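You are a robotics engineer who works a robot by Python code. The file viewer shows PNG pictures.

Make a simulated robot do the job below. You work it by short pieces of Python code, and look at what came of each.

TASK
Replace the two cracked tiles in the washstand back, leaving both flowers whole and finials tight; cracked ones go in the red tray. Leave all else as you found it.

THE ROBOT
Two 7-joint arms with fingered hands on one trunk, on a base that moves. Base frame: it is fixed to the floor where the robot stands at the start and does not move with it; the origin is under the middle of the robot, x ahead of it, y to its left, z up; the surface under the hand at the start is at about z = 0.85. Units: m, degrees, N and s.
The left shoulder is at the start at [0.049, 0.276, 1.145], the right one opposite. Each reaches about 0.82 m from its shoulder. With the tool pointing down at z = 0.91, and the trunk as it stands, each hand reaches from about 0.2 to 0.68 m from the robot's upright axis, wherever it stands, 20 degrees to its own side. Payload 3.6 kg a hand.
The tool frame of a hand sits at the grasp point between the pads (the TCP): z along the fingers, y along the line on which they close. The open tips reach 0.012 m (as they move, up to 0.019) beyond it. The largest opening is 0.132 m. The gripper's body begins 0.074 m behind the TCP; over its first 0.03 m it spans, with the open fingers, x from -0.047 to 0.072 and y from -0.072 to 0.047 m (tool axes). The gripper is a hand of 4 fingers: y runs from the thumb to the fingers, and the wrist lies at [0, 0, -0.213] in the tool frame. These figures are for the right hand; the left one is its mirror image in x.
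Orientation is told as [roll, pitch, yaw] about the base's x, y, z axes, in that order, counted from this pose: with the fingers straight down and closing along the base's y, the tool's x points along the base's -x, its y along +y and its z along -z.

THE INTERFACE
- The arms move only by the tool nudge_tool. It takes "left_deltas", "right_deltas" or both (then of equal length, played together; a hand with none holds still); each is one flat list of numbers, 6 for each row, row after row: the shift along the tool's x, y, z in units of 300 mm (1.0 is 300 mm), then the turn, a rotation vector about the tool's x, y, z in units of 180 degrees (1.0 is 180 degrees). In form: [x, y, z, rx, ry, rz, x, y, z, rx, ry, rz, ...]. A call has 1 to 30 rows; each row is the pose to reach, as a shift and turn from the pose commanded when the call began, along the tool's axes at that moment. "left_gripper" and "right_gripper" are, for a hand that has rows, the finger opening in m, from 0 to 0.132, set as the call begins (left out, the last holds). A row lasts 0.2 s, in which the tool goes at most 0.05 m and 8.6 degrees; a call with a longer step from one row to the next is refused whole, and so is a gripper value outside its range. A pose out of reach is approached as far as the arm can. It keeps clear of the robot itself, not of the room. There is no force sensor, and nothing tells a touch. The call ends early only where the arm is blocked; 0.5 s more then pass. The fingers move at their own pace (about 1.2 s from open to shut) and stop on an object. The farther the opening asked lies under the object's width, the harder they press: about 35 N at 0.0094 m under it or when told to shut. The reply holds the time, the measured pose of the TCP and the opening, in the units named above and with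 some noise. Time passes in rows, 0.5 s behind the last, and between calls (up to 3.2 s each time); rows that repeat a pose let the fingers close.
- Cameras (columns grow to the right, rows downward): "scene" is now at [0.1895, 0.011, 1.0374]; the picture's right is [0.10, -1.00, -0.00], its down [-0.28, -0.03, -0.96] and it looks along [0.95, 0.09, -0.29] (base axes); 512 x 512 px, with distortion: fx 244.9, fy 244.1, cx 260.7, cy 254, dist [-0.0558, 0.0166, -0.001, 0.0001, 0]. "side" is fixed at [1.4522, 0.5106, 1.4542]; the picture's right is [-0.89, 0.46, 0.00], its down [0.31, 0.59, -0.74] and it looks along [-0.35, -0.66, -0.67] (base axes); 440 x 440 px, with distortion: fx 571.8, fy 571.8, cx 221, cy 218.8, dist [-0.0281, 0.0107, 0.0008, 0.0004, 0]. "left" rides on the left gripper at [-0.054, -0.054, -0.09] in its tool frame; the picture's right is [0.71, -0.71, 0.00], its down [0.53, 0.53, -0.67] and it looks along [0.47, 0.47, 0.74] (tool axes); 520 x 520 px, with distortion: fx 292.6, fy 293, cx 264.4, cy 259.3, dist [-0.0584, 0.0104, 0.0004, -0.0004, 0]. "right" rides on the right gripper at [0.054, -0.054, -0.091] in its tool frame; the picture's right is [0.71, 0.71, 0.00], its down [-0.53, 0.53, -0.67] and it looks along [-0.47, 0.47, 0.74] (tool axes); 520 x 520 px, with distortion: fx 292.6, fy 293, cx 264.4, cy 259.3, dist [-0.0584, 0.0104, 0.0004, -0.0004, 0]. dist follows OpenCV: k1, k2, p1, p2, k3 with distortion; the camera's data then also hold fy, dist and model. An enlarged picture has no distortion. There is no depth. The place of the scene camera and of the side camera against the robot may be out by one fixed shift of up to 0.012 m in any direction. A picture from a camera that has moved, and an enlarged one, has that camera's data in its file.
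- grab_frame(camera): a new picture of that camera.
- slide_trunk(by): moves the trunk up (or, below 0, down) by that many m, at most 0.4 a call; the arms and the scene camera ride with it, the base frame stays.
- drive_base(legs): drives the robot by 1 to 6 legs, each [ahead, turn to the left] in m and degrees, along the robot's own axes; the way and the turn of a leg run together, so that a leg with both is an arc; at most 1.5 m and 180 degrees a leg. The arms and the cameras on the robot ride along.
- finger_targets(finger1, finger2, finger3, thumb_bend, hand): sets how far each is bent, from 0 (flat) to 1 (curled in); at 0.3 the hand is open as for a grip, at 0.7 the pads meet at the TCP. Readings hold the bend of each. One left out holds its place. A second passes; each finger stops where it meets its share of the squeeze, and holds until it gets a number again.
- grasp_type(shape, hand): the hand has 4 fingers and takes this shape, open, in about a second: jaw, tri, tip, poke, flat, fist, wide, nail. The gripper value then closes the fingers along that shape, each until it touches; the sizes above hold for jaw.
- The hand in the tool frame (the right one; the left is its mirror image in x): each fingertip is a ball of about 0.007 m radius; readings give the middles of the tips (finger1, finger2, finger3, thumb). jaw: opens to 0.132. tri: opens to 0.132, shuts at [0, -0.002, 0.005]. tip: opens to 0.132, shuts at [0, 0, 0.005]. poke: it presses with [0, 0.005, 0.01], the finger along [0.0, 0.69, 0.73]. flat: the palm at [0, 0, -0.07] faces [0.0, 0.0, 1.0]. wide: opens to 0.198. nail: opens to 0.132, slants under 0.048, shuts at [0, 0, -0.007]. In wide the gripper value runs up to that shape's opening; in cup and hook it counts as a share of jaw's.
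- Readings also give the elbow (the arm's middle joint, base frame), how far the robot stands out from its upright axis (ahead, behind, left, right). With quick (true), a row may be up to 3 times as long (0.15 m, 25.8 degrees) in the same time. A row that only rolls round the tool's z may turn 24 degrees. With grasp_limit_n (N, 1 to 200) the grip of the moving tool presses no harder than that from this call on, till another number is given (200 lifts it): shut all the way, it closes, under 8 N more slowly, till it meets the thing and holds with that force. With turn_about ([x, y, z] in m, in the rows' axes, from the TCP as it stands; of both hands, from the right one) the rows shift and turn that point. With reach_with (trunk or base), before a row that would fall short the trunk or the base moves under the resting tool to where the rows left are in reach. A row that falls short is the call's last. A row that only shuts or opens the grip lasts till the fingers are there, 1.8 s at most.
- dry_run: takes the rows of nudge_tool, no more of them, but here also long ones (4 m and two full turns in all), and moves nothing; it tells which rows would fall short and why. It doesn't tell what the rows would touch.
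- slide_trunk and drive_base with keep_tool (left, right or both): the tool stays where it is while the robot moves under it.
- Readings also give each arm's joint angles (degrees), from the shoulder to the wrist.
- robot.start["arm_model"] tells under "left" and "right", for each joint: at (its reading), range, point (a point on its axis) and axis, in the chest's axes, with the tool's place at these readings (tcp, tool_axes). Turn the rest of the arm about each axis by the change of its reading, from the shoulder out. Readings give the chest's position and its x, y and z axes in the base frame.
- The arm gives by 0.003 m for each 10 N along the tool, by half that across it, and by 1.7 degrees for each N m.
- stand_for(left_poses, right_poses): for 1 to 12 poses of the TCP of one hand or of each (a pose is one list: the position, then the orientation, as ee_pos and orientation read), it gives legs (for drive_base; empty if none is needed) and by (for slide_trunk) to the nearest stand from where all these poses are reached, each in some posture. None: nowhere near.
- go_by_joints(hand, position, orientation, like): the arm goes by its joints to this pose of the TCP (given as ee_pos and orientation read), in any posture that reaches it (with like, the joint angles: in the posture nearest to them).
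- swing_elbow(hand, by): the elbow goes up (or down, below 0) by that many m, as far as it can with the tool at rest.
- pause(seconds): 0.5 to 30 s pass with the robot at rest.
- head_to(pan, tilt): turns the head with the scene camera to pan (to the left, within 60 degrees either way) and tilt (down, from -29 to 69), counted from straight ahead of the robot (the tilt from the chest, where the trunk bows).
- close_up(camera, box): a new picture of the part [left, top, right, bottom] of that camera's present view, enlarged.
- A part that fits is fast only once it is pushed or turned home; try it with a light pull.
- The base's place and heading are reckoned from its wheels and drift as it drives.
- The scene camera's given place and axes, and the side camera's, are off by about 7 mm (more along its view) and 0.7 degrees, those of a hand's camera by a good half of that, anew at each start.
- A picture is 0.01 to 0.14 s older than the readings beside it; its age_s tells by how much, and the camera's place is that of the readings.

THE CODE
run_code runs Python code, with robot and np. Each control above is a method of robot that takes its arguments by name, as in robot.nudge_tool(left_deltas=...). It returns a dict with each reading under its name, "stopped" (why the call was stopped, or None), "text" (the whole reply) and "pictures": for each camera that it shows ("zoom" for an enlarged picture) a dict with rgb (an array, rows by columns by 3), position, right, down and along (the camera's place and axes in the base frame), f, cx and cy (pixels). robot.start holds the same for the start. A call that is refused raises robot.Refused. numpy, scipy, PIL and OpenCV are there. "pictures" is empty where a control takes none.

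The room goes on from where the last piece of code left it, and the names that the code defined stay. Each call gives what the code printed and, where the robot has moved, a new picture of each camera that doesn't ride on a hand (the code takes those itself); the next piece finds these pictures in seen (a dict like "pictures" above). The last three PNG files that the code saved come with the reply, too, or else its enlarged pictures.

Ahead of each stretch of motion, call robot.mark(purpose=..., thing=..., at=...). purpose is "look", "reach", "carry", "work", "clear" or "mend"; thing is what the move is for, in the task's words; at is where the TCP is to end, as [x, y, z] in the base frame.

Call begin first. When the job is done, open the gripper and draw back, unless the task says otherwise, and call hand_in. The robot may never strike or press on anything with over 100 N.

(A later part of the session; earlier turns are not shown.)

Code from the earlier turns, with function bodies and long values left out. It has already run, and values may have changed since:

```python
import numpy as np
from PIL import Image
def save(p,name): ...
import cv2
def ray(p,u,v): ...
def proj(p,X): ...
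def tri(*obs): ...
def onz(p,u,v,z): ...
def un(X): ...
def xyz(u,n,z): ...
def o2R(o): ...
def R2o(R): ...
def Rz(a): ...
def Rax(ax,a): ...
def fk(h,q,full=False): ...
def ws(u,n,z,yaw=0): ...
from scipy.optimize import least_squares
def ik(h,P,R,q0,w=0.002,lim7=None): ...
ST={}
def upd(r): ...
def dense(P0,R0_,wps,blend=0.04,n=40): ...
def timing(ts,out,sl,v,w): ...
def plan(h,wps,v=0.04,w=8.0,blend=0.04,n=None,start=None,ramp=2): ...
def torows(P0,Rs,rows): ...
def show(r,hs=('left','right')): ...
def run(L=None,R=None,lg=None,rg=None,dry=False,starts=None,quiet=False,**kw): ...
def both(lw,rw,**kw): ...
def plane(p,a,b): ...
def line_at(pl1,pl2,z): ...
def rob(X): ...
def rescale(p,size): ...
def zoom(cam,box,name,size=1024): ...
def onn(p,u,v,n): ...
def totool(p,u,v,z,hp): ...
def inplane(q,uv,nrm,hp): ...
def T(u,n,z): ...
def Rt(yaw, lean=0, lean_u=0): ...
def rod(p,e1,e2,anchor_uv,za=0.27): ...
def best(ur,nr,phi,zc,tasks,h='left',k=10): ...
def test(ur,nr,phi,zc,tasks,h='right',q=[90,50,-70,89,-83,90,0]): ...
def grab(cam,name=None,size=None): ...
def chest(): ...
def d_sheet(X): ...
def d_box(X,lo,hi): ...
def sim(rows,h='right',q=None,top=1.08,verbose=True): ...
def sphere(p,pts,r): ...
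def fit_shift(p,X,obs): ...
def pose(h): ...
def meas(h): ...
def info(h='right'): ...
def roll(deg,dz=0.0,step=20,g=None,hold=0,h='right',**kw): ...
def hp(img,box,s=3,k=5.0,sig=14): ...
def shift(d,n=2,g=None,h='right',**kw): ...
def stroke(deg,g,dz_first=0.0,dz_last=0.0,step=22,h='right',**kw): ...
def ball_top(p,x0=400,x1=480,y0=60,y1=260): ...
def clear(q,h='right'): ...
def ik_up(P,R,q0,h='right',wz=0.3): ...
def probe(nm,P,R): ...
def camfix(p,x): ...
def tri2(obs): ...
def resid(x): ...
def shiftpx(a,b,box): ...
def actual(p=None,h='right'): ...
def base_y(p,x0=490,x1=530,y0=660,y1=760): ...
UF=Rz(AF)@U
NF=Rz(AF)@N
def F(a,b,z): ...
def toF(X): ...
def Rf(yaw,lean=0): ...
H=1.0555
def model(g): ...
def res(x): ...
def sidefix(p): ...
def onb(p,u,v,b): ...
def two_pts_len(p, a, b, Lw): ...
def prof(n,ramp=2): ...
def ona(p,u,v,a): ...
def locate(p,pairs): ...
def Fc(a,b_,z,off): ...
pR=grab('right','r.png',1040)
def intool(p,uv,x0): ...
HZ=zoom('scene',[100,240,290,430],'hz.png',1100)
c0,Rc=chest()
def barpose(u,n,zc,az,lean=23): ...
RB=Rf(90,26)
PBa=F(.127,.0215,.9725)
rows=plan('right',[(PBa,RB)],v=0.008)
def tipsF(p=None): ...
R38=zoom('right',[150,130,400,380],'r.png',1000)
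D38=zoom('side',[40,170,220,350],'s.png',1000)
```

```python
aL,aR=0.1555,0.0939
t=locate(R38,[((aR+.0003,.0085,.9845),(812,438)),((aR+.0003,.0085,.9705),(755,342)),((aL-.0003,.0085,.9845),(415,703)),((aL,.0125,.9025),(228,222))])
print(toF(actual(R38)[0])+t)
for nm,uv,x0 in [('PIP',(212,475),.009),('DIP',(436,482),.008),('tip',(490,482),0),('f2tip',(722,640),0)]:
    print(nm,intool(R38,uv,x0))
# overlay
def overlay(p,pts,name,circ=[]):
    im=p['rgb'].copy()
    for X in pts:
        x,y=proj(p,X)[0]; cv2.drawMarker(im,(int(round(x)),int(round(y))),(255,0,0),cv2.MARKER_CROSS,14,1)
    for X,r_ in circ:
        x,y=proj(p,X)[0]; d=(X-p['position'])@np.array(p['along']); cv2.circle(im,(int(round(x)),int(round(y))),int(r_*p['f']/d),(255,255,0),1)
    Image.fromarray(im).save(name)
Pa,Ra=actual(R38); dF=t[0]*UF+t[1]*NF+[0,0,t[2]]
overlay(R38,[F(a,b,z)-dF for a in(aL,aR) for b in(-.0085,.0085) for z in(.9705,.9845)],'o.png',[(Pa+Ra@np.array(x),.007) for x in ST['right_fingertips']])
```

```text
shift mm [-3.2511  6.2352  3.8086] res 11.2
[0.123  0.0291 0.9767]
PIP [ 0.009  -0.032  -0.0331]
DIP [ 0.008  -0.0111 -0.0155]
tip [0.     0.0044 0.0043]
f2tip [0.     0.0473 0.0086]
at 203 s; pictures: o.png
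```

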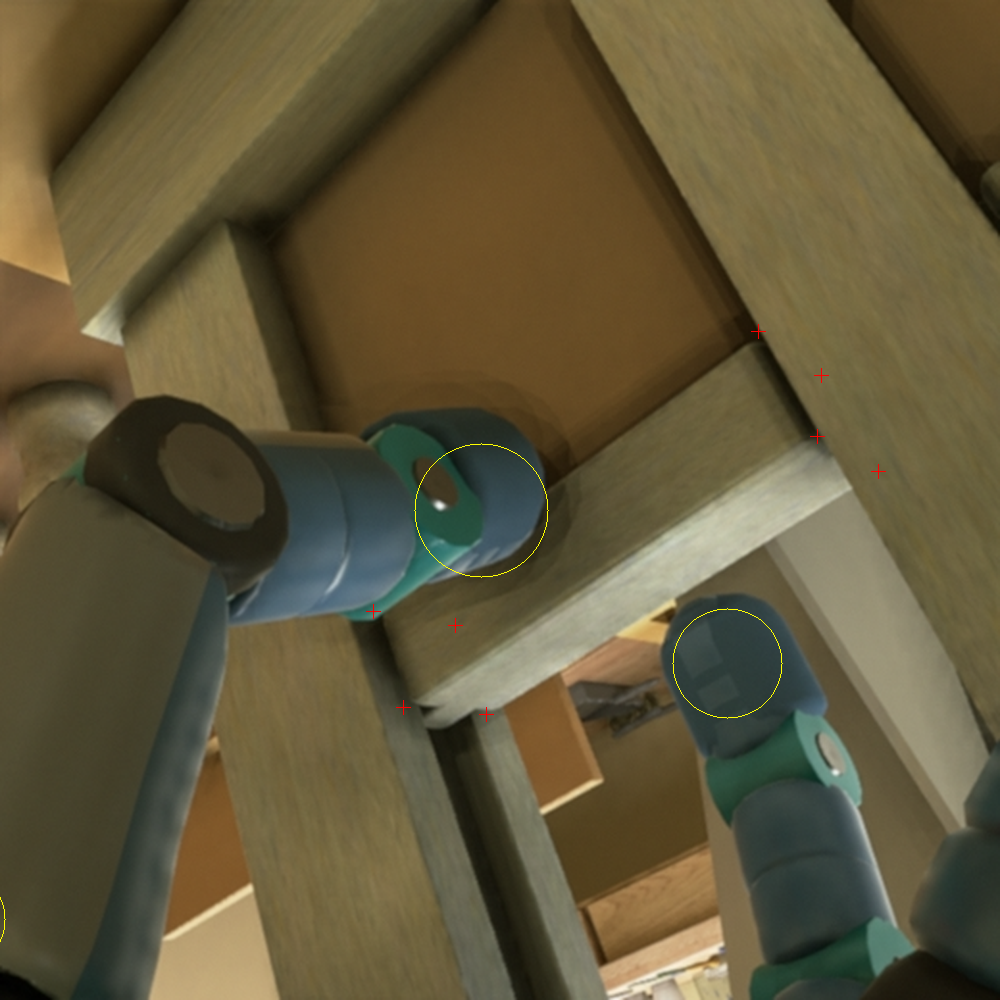

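```python
def linefit(p,lines,x0,names=None,rot=False):
    """lines: list of (fn(par)->(A,B) frame pts, [pixels]); par[:3] = camera shift in frame axes"""
    def res(x):
        q=dict(p); q['position']=p['position']+x[0]*UF+x[1]*NF+[0,0,x[2]]; out=[]
        for fn,px in lines:
            A_,B_=fn(x); a_,b_=proj(q,[F(*A_),F(*B_)]); d=(b_-a_)/np.linalg.norm(b_-a_); nrm=np.array([-d[1],d[0]])
            out+=[(np.array(u_)-a_)@nrm for u_ in px]
        return np.array(out)
    s=least_squares(res,x0,x_scale=1e-3); print('par mm',(s.x*1000).round(1),'res',res(s.x).round(1)); return s.x
L38=[(lambda x:((aL,.0125,.91),(aL,.0125,1.0)),[(230,228),(305,420),(362,640),(497,990)]),
     (lambda x:((aR,.0115,.93),(aR,.0115,1.0)),[(575,2),(752,325),(852,490),(998,735)]),
     (lambda x:((aR,x[3],.9845),(aL,x[3],.9845)),[(415,703),(812,438)]),
     (lambda x:((aR,-x[3],.9845),(aL,-x[3],.9845)),[(497,710),(852,490)]),
     (lambda x:((aR,x[3],x[4]),(aL,x[3],x[4])),[(560,480),(755,342)]),
     (lambda x:((aR,.0125,x[5]),(aL,.0125,x[5])),[(228,222),(125,318)])]
x=linefit(R38,L38,[0,0,0,.0085,.9705,.9025])
im=R38['rgb'].astype(float); im=np.clip((im/255)**.7*255,0,255).astype('uint8')
Image.fromarray(im[380:800,250:670]).resize((1050,1050),Image.LANCZOS).save('o.png')
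Image.fromarray(im[250:670,580:1000]).resize((1050,1050),Image.LANCZOS).save('o2.png')
```

```text
par mm [ -2.4   7.2   3.9   8.8 971.  896.7] res [ 13.7  -1.3   9.2 -16.5  -0.    5.9   0.5  -5.2  -2.5   2.   -0.4   0.3
   1.2  -1.1  -4.6   5. ]
at 203 s; pictures: o.png, o2.png
```

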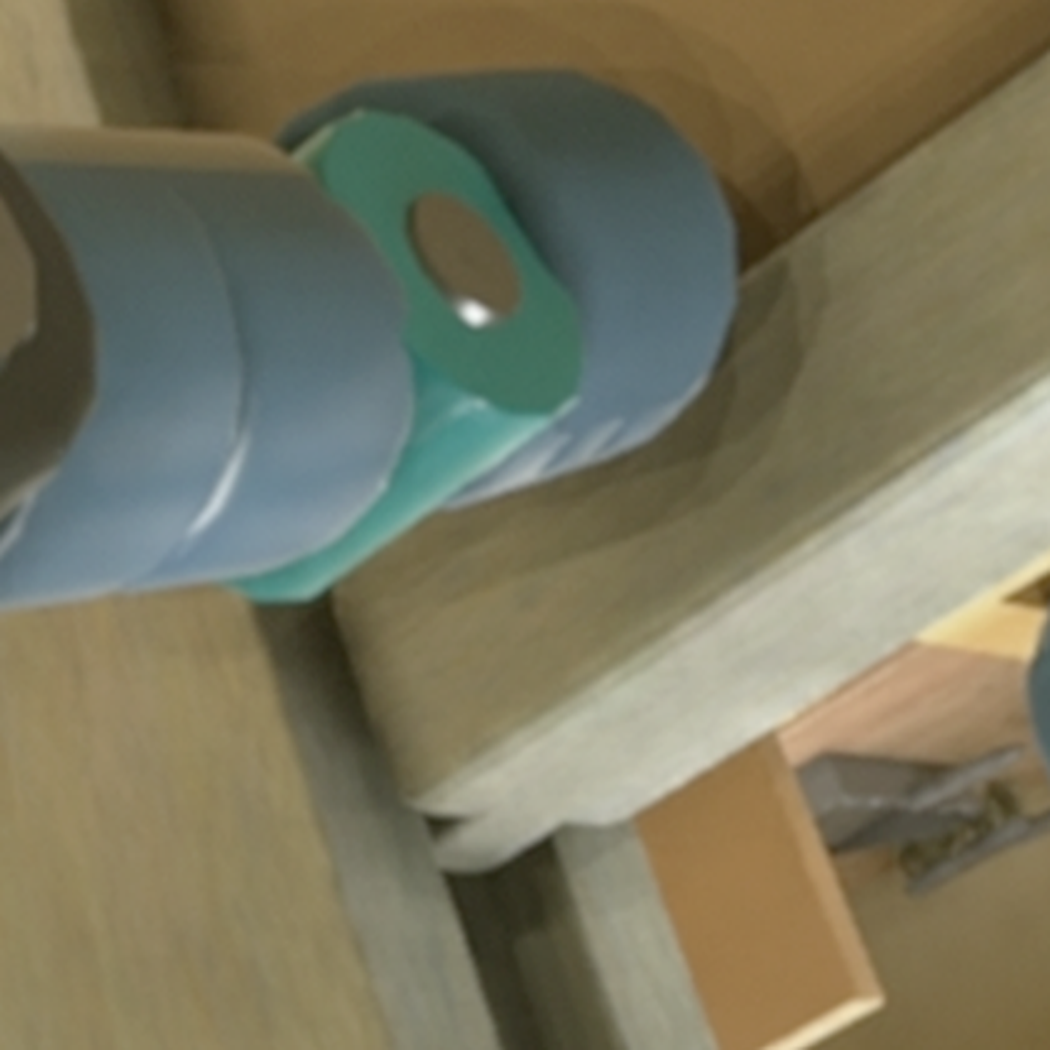

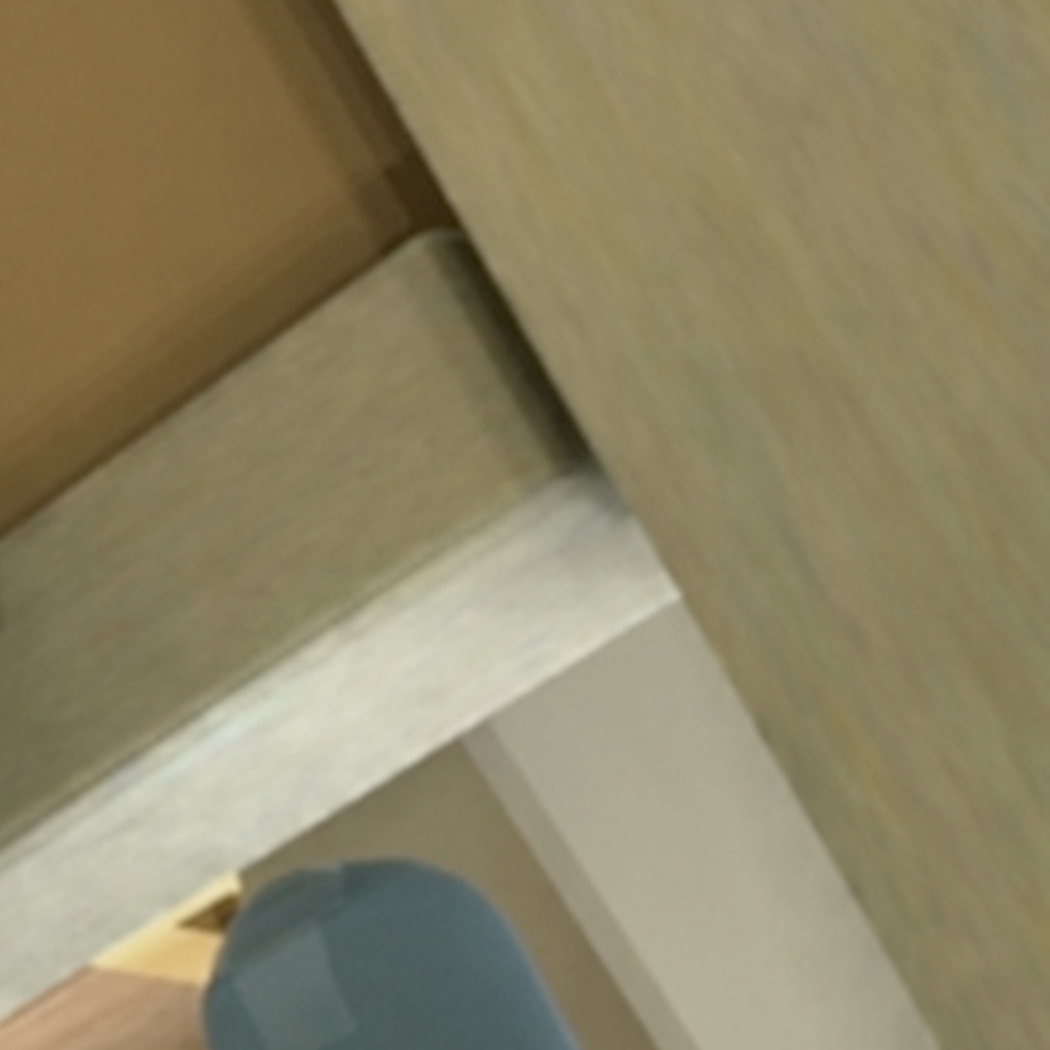

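```python
L38=[(lambda x:((aL,.0125,.91),(aL,.0125,1.0)),[(228,224),(290,428),(349,618),(408,800)]),
     (lambda x:((aR,.0115,.93),(aR,.0115,1.0)),[(573,0),(713,250),(852,489),(956,670)]),
     (lambda x:((aR,x[3],.9845),(aL,x[3],.9845)),[(415,702),(580,595),(804,438)]),
     (lambda x:((aR,-x[3],.9845),(aL,-x[3],.9845)),[(505,706),(852,489)]),
     (lambda x:((aR,x[3],x[4]),(aL,x[3],x[4])),[(580,464),(748,342)]),
     (lambda x:((aR,.0125,x[5]),(aL,.0125,x[5])),[(228,222),(125,318)])]
x=linefit(R38,L38,[0,0,0,.0085,.9705,.9025])
Pa,Ra=actual(R38); print('TCP true',toF(Pa)+x[:3])
for nm,tp in [('thumb read',ST['right_fingertips'][3]),('thumb pic',[0,.0044,.0043]),('f2 read',ST['right_fingertips'][1]),('f2 pic',[0,.0473,.0086])]:
    print(nm,(toF(Pa+Ra@np.array(tp))+x[:3]).round(4))
Ds=sidefix(D38)
overlay(Ds,[F(a,b,H) for a in(aL,aR) for b in(-.0125,.0125)]+[F(aR,-.0085,.9845),F(aR,-.0085,.9705),F(.0722-.0616,-.0085,.9845),F(.0722-.0616,-.0085,.9705)],'o.png',[(Pa+Ra@np.array(x_),.007) for x_ in ST['right_fingertips']])
```

```text
par mm [ -1.5   3.1   2.3   8.6 971.3 900.3] res [ 2.3  1.9  0.3 -3.6  0.3  2.2 -0.5 -1.5 -2.6 -3.5  5.2 -1.3  1.1 -0.1
  0.1 -4.6  5. ]
TCP true [0.1247 0.026  0.9752]
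thumb read [0.1249 0.0237 0.9775]
thumb pic [0.1247 0.0202 0.9732]
f2 read [ 0.1248 -0.0189  0.9913]
f2 pic [ 0.1247 -0.0203  0.988 ]
at 203 s; pictures: o.png
```

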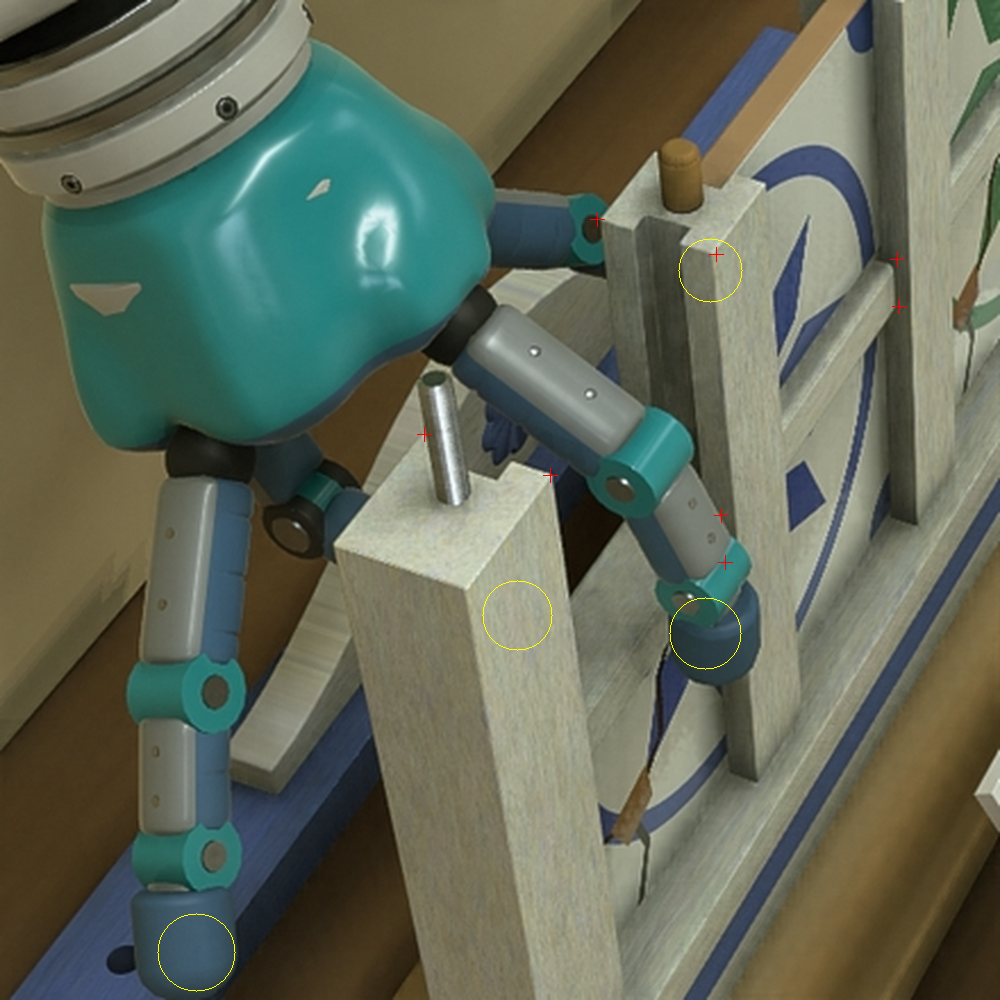

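```python
r=upd(robot.finger_targets(hand='right',finger2=0.49,thumb_bend=0.788))
print(ST['right_bend'],np.round(ST['right_fingertips'],4).tolist())
r=shift(-0.0052*NF,3); info()
R39=zoom('right',[150,130,400,380],'r.png',1000); tipsF(R39); print(ST['right_bend'])
```

```text
[0.01, 0.49, 0.04, 0.78] [[0.0979, -0.0005, -0.0116], [0.0007, 0.0423, 0.0056], [-0.0967, -0.0009, -0.0108], [-0.0002, 0.0031, -0.0011]]
 cmd [1.1118 0.7946 0.9725] meas-cmd [-0.0006  0.001   0.0013] cam in cmd tool [ 0.0545 -0.0534 -0.091 ] along [-0.4759  0.468   0.7446] right [0.7046 0.7096 0.0042]
 tips [[0.0979, -0.0005, -0.0116], [0.0007, 0.0423, 0.0056], [-0.0967, -0.0009, -0.0108], [-0.0002, 0.0031, -0.0011]] open 0.0838 j [58.6, 60.9, -87.8, 64.5, -61.2, 72.5, 49.0]
TCP [0.1267 0.0162 0.9733] tips [[0.0288, 0.0215, 0.9832], [0.126, -0.0244, 0.9867], [0.2234, 0.0218, 0.983], [0.1269, 0.0138, 0.9757]]
[0.01, 0.49, 0.04, 0.78]
at 205 s; pictures: scene, side, r.png
```

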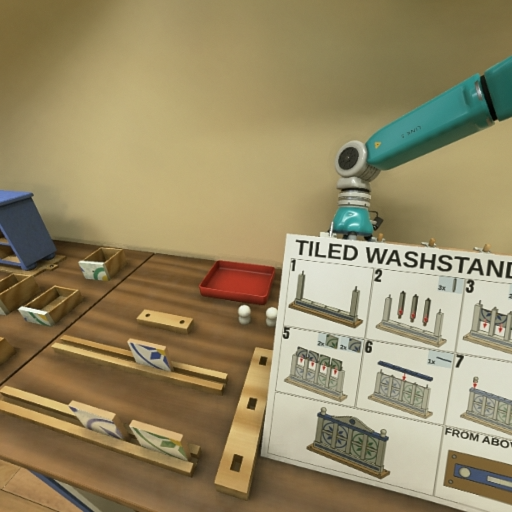

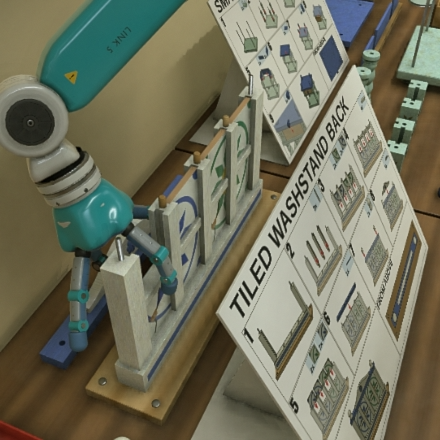

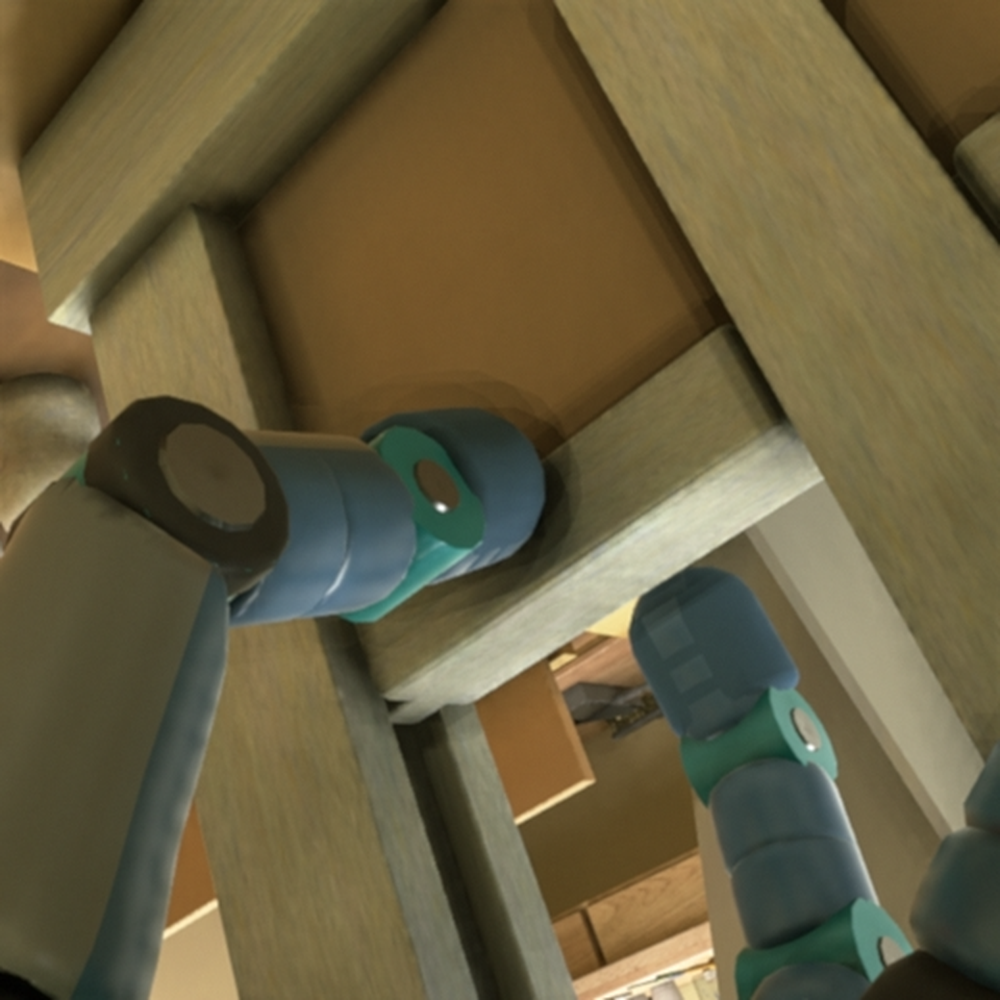

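```python
L39=[(lambda x:((aL,.0125,.91),(aL,.0125,1.0)),[(192,210),(257,430),(316,620),(425,995)]),
     (lambda x:((aR,.0115,.93),(aR,.0115,1.0)),[(553,0),(726,310),(822,480),(980,765)]),
     (lambda x:((aR,.0086,.9845),(aL,.0086,.9845)),[(385,697),(782,422)]),
     (lambda x:((aR,-.0086,.9845),(aL,-.0086,.9845)),[(478,702),(822,480)]),
     (lambda x:((aR,.0086,.9713),(aL,.0086,.9713)),[(545,457),(722,325)]),
     (lambda x:((aR,.0125,.9003),(aL,.0125,.9003)),[(192,208),(91,305)])]
x=linefit(R39,L39,[0,0,0])
Pa,Ra=actual(R39); print('TCP true',toF(Pa)+x[:3])
for nm,tp in [('thumb read',ST['right_fingertips'][3]),('thumb pic',[0,.0044,.0043])]:
    print(nm,(toF(Pa+Ra@np.array(tp))+x[:3]).round(4))
A_=zoom('right',[230,210,310,290],'o.png',900)
for _ in range(3): print(toF(actual()[0]))
```

```text
par mm [-2.5  3.8  1.9] res [ 3.8  1.8 -2.8 -4.6  0.6  0.7 -0.2  0.8 -3.7  2.8 -1.4  2.5 -1.8 -1.8
 -2.2  7.6]
TCP true [0.1242 0.02   0.9753]
thumb read [0.1244 0.0177 0.9776]
thumb pic [0.1242 0.0141 0.9733]
[0.1267 0.0162 0.9733]
[0.1267 0.0162 0.9733]
[0.1267 0.0162 0.9733]
at 205 s; pictures: o.png
```

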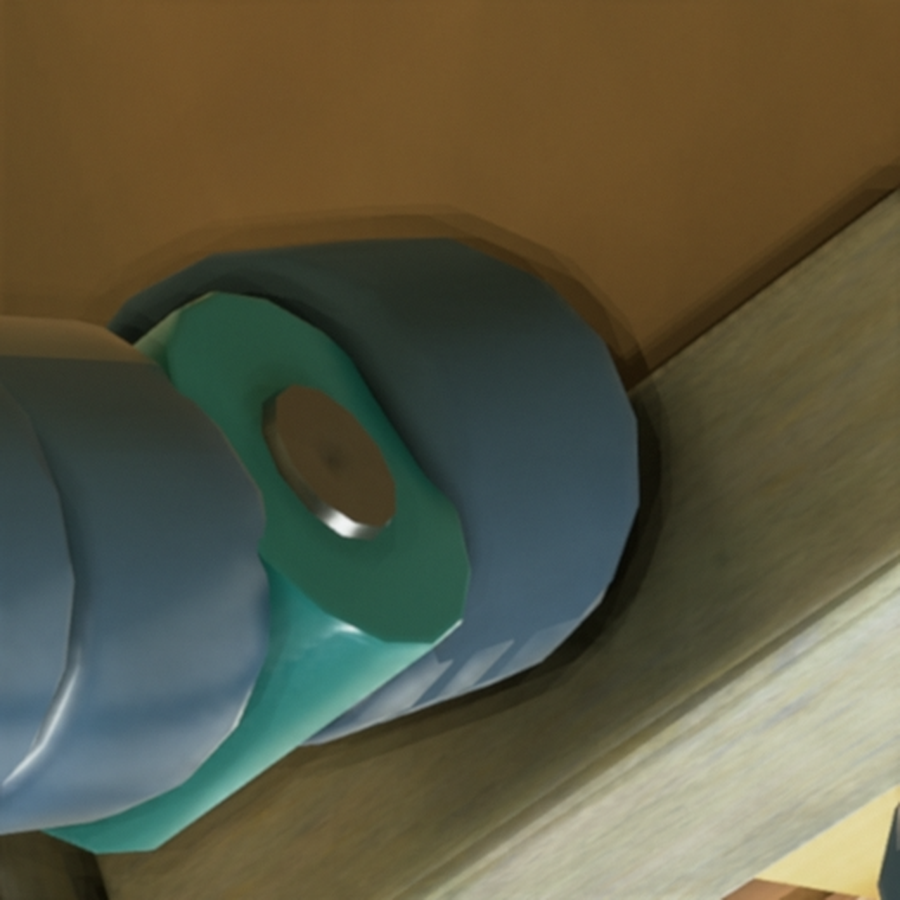

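```python
P,R=pose('right')
r=run(R=[(P+0.0012*NF+[0,0,.0018],R),(P+[0,0,.0032],R)],quiet=True,grasp_limit_n=12)
r=upd(robot.finger_targets(hand='right',finger2=0.7))
print(ST['right_bend'],np.round(ST['right_fingertips'],4).tolist())
R40=zoom('right',[150,130,400,380],'r.png',1000); tipsF(R40); info()
D40=zoom('side',[90,220,220,350],'s.png',900)
```

```text
[0.01, 0.53, 0.04, 0.78] [[0.0979, -0.0005, -0.0116], [-0.0003, 0.032, 0.0092], [-0.0967, -0.0009, -0.0108], [-0.0001, 0.0027, -0.001]]
TCP [0.1266 0.0158 0.9752] tips [[0.0286, 0.0211, 0.9851], [0.1269, -0.0171, 0.9808], [0.2232, 0.0214, 0.9849], [0.1267, 0.0138, 0.9773]]
 cmd [1.1118 0.7946 0.9757] meas-cmd [-0.0013 -0.0002  0.0005] cam in cmd tool [ 0.0546 -0.0535 -0.0897] along [-0.476   0.4668  0.7453] right [0.7047 0.7095 0.0057]
 tips [[0.0979, -0.0005, -0.0116], [-0.0003, 0.032, 0.0092], [-0.0967, -0.0009, -0.0108], [-0.0001, 0.0027, -0.001]] open 0.0835 j [58.8, 61.3, -87.8, 65.1, -61.2, 72.5, 49.3]
at 207 s; pictures: scene, side, r.png, s.png
```

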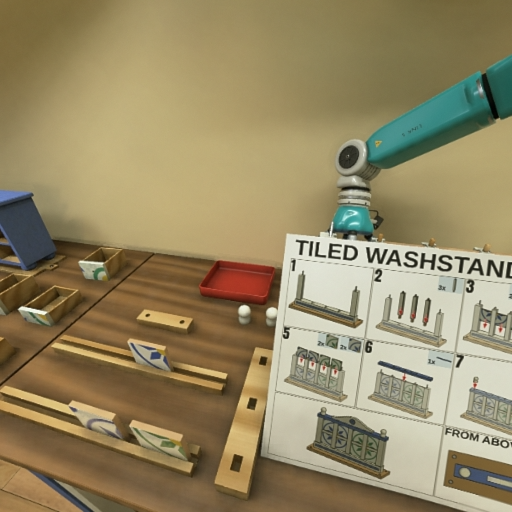

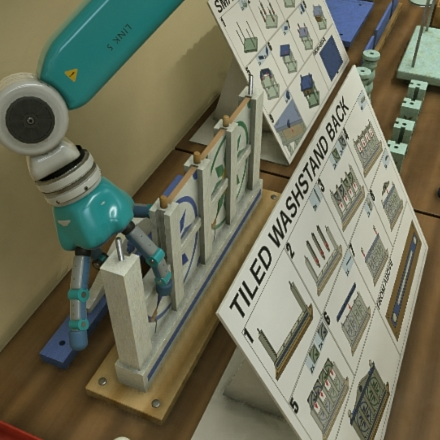

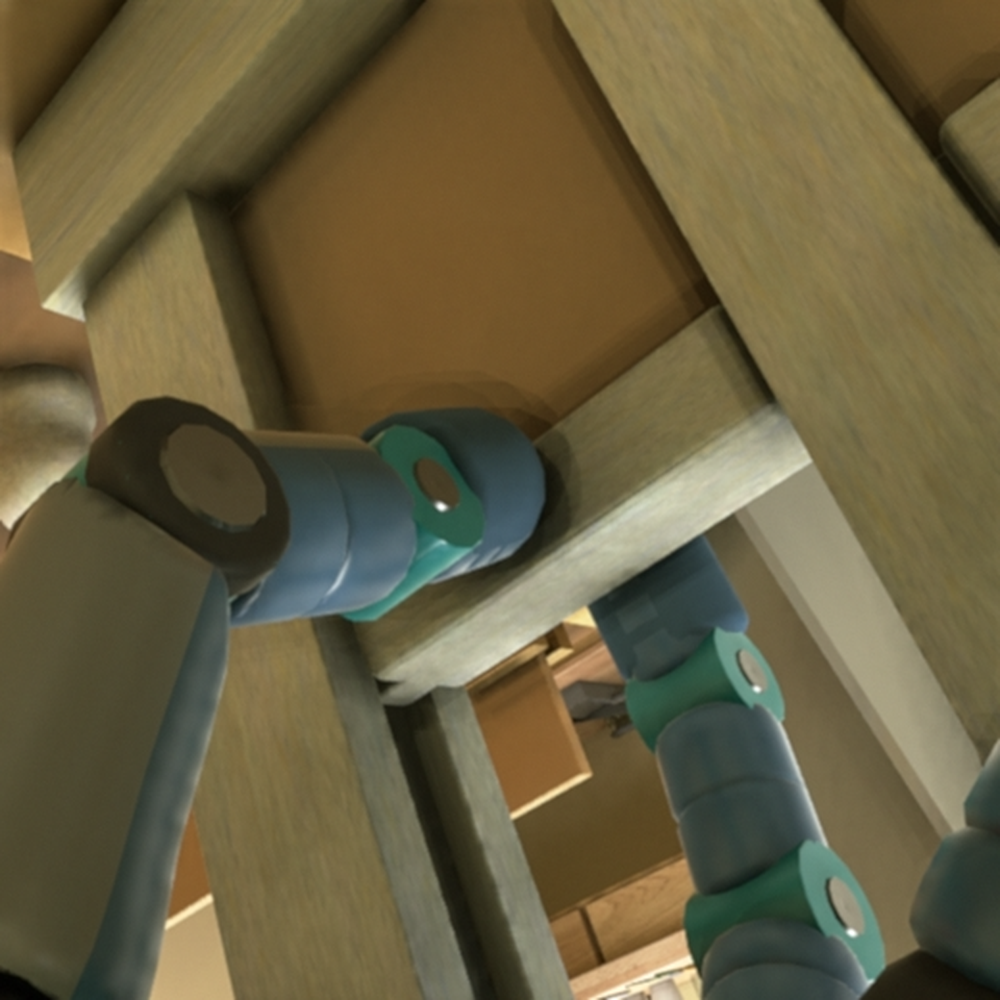

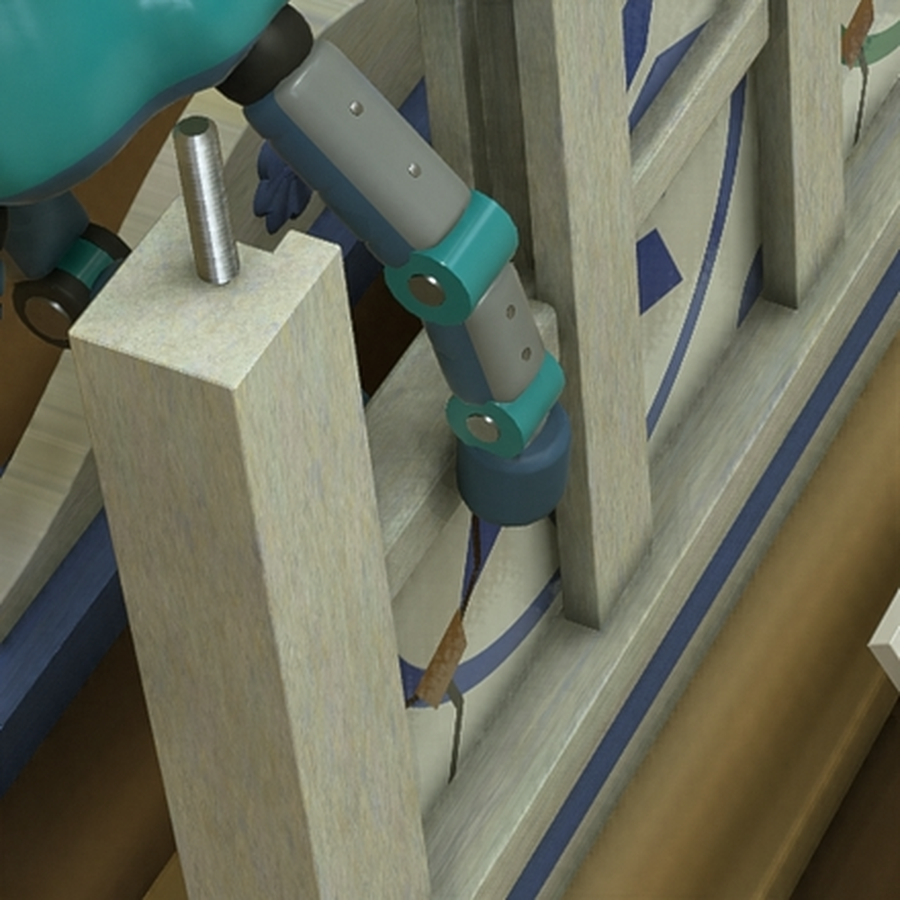

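```python
r=robot.grab_frame(camera='right'); print({k:v for k,v in r.items() if k.startswith('right_') or k=='time_s'})
R41=zoom('right',[150,130,400,380],'r.png',1000)
```

```text
{}
at 207 s; pictures: r.png
```

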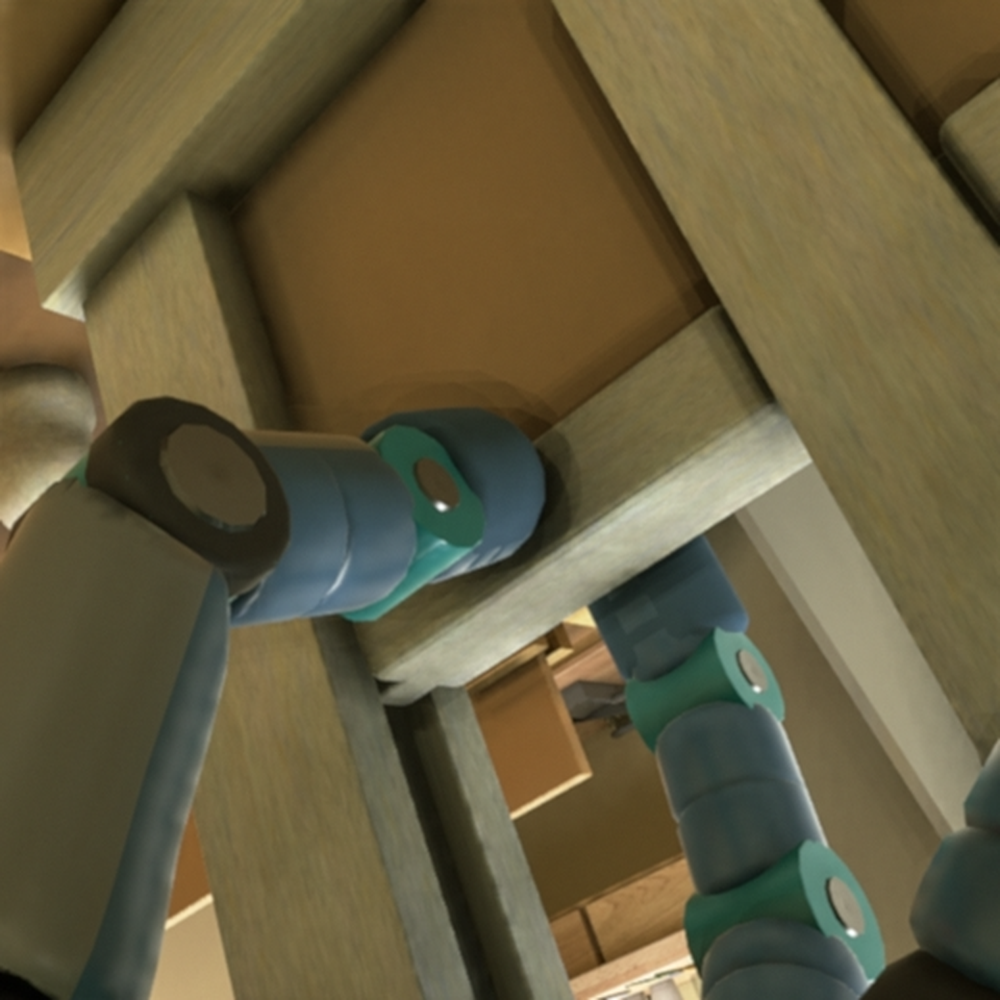

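```python
PBAR1=pose('right')[0].copy(); print(toF(PBAR1))
robot.mark(purpose='carry',thing='cross bar of the blue bay, out of its grooves to the rack',at=[float(x) for x in T(1.335,.575,.872)])
r=shift([0,0,.02],4); info()
R42=zoom('right',[150,130,400,380],'r.png',1000); tipsF(R42)
D42=zoom('side',[90,200,220,330],'s.png',900)
```

```text
[0.127  0.0163 0.9757]
 cmd [1.1118 0.7946 0.9957] meas-cmd [0.0002 0.0011 0.0015] cam in cmd tool [ 0.0547 -0.0543 -0.0915] along [-0.4757  0.4678  0.7449] right [0.7053 0.7088 0.0053]
 tips [[0.0979, -0.0005, -0.0116], [0.0008, 0.0288, 0.01], [-0.0967, -0.0009, -0.0108], [-0.0003, 0.0044, -0.0028]] open 0.0835 j [60.4, 63.6, -87.4, 68.1, -61.1, 73.8, 50.9]
TCP [0.1264 0.0171 0.9965] tips [[0.0285, 0.0226, 1.0063], [0.1256, -0.0132, 1.0], [0.2231, 0.0226, 1.0062], [0.1267, 0.0144, 1.0009]]
at 208 s; pictures: scene, side, r.png, s.png
```

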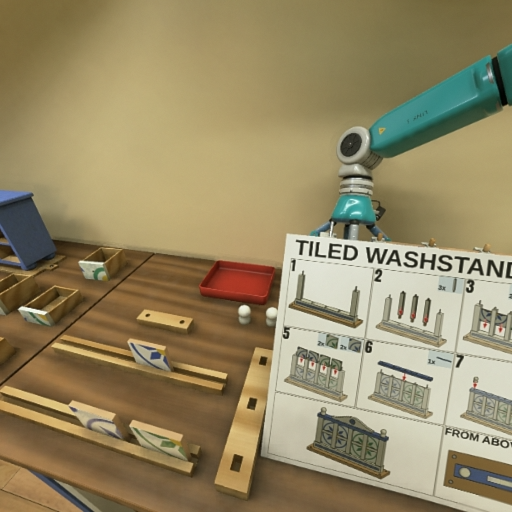

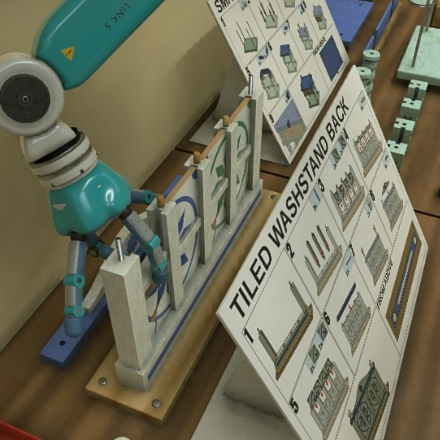

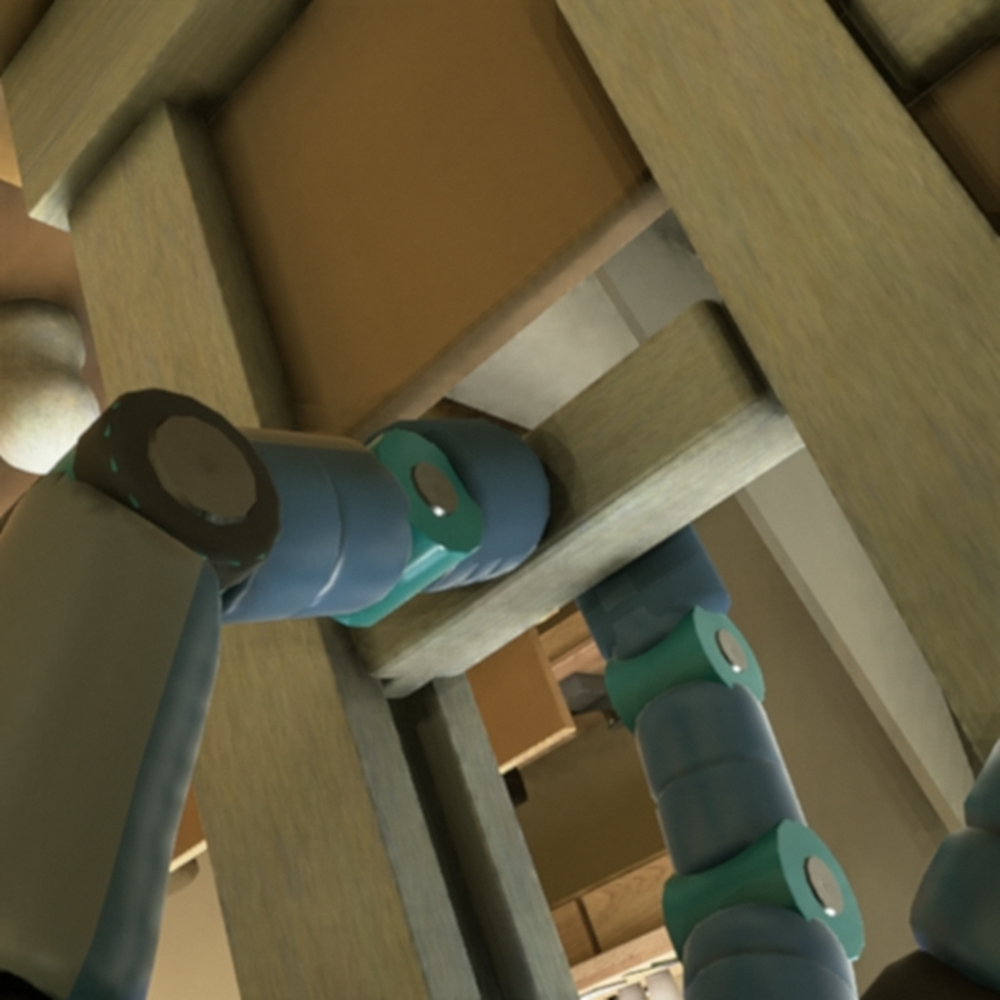

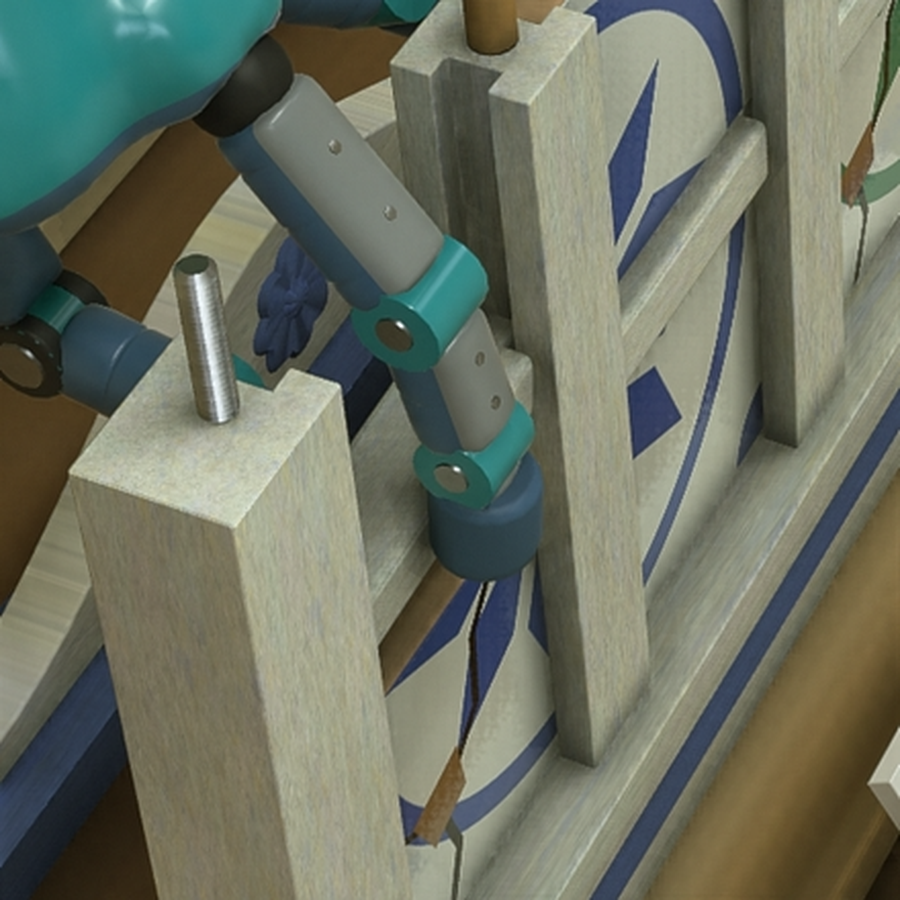

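```python
r=shift([0,0,.047],6); info()
R43=zoom('right',[150,130,400,380],'r.png',1000); tipsF(R43); print(ST['right_bend'])
D43=zoom('side',[80,160,210,290],'s.png',900)
H43=zoom('scene',[315,180,405,270],'h.png',900)
```

```text
cmd [1.1118 0.7946 1.0427] meas-cmd [-0.0023  0.0004  0.    ] cam in cmd tool [ 0.0549 -0.0527 -0.0897] along [-0.4764  0.4672  0.7449] right [0.7052 0.7089 0.0063]
 tips [[0.0979, -0.0005, -0.0116], [0.0008, 0.0288, 0.01], [-0.0967, -0.0009, -0.0108], [0.0001, 0.0047, -0.002]] open 0.0835 j [64.0, 68.8, -86.5, 74.6, -60.7, 76.8, 54.4]
TCP [0.1263 0.015  1.0426] tips [[0.0284, 0.0204, 1.0523], [0.1255, -0.0153, 1.046], [0.223, 0.0206, 1.0524], [0.1262, 0.0116, 1.0464]]
[0.01, 0.55, 0.04, 0.76]
at 209 s; pictures: scene, side, r.png, s.png, h.png
```

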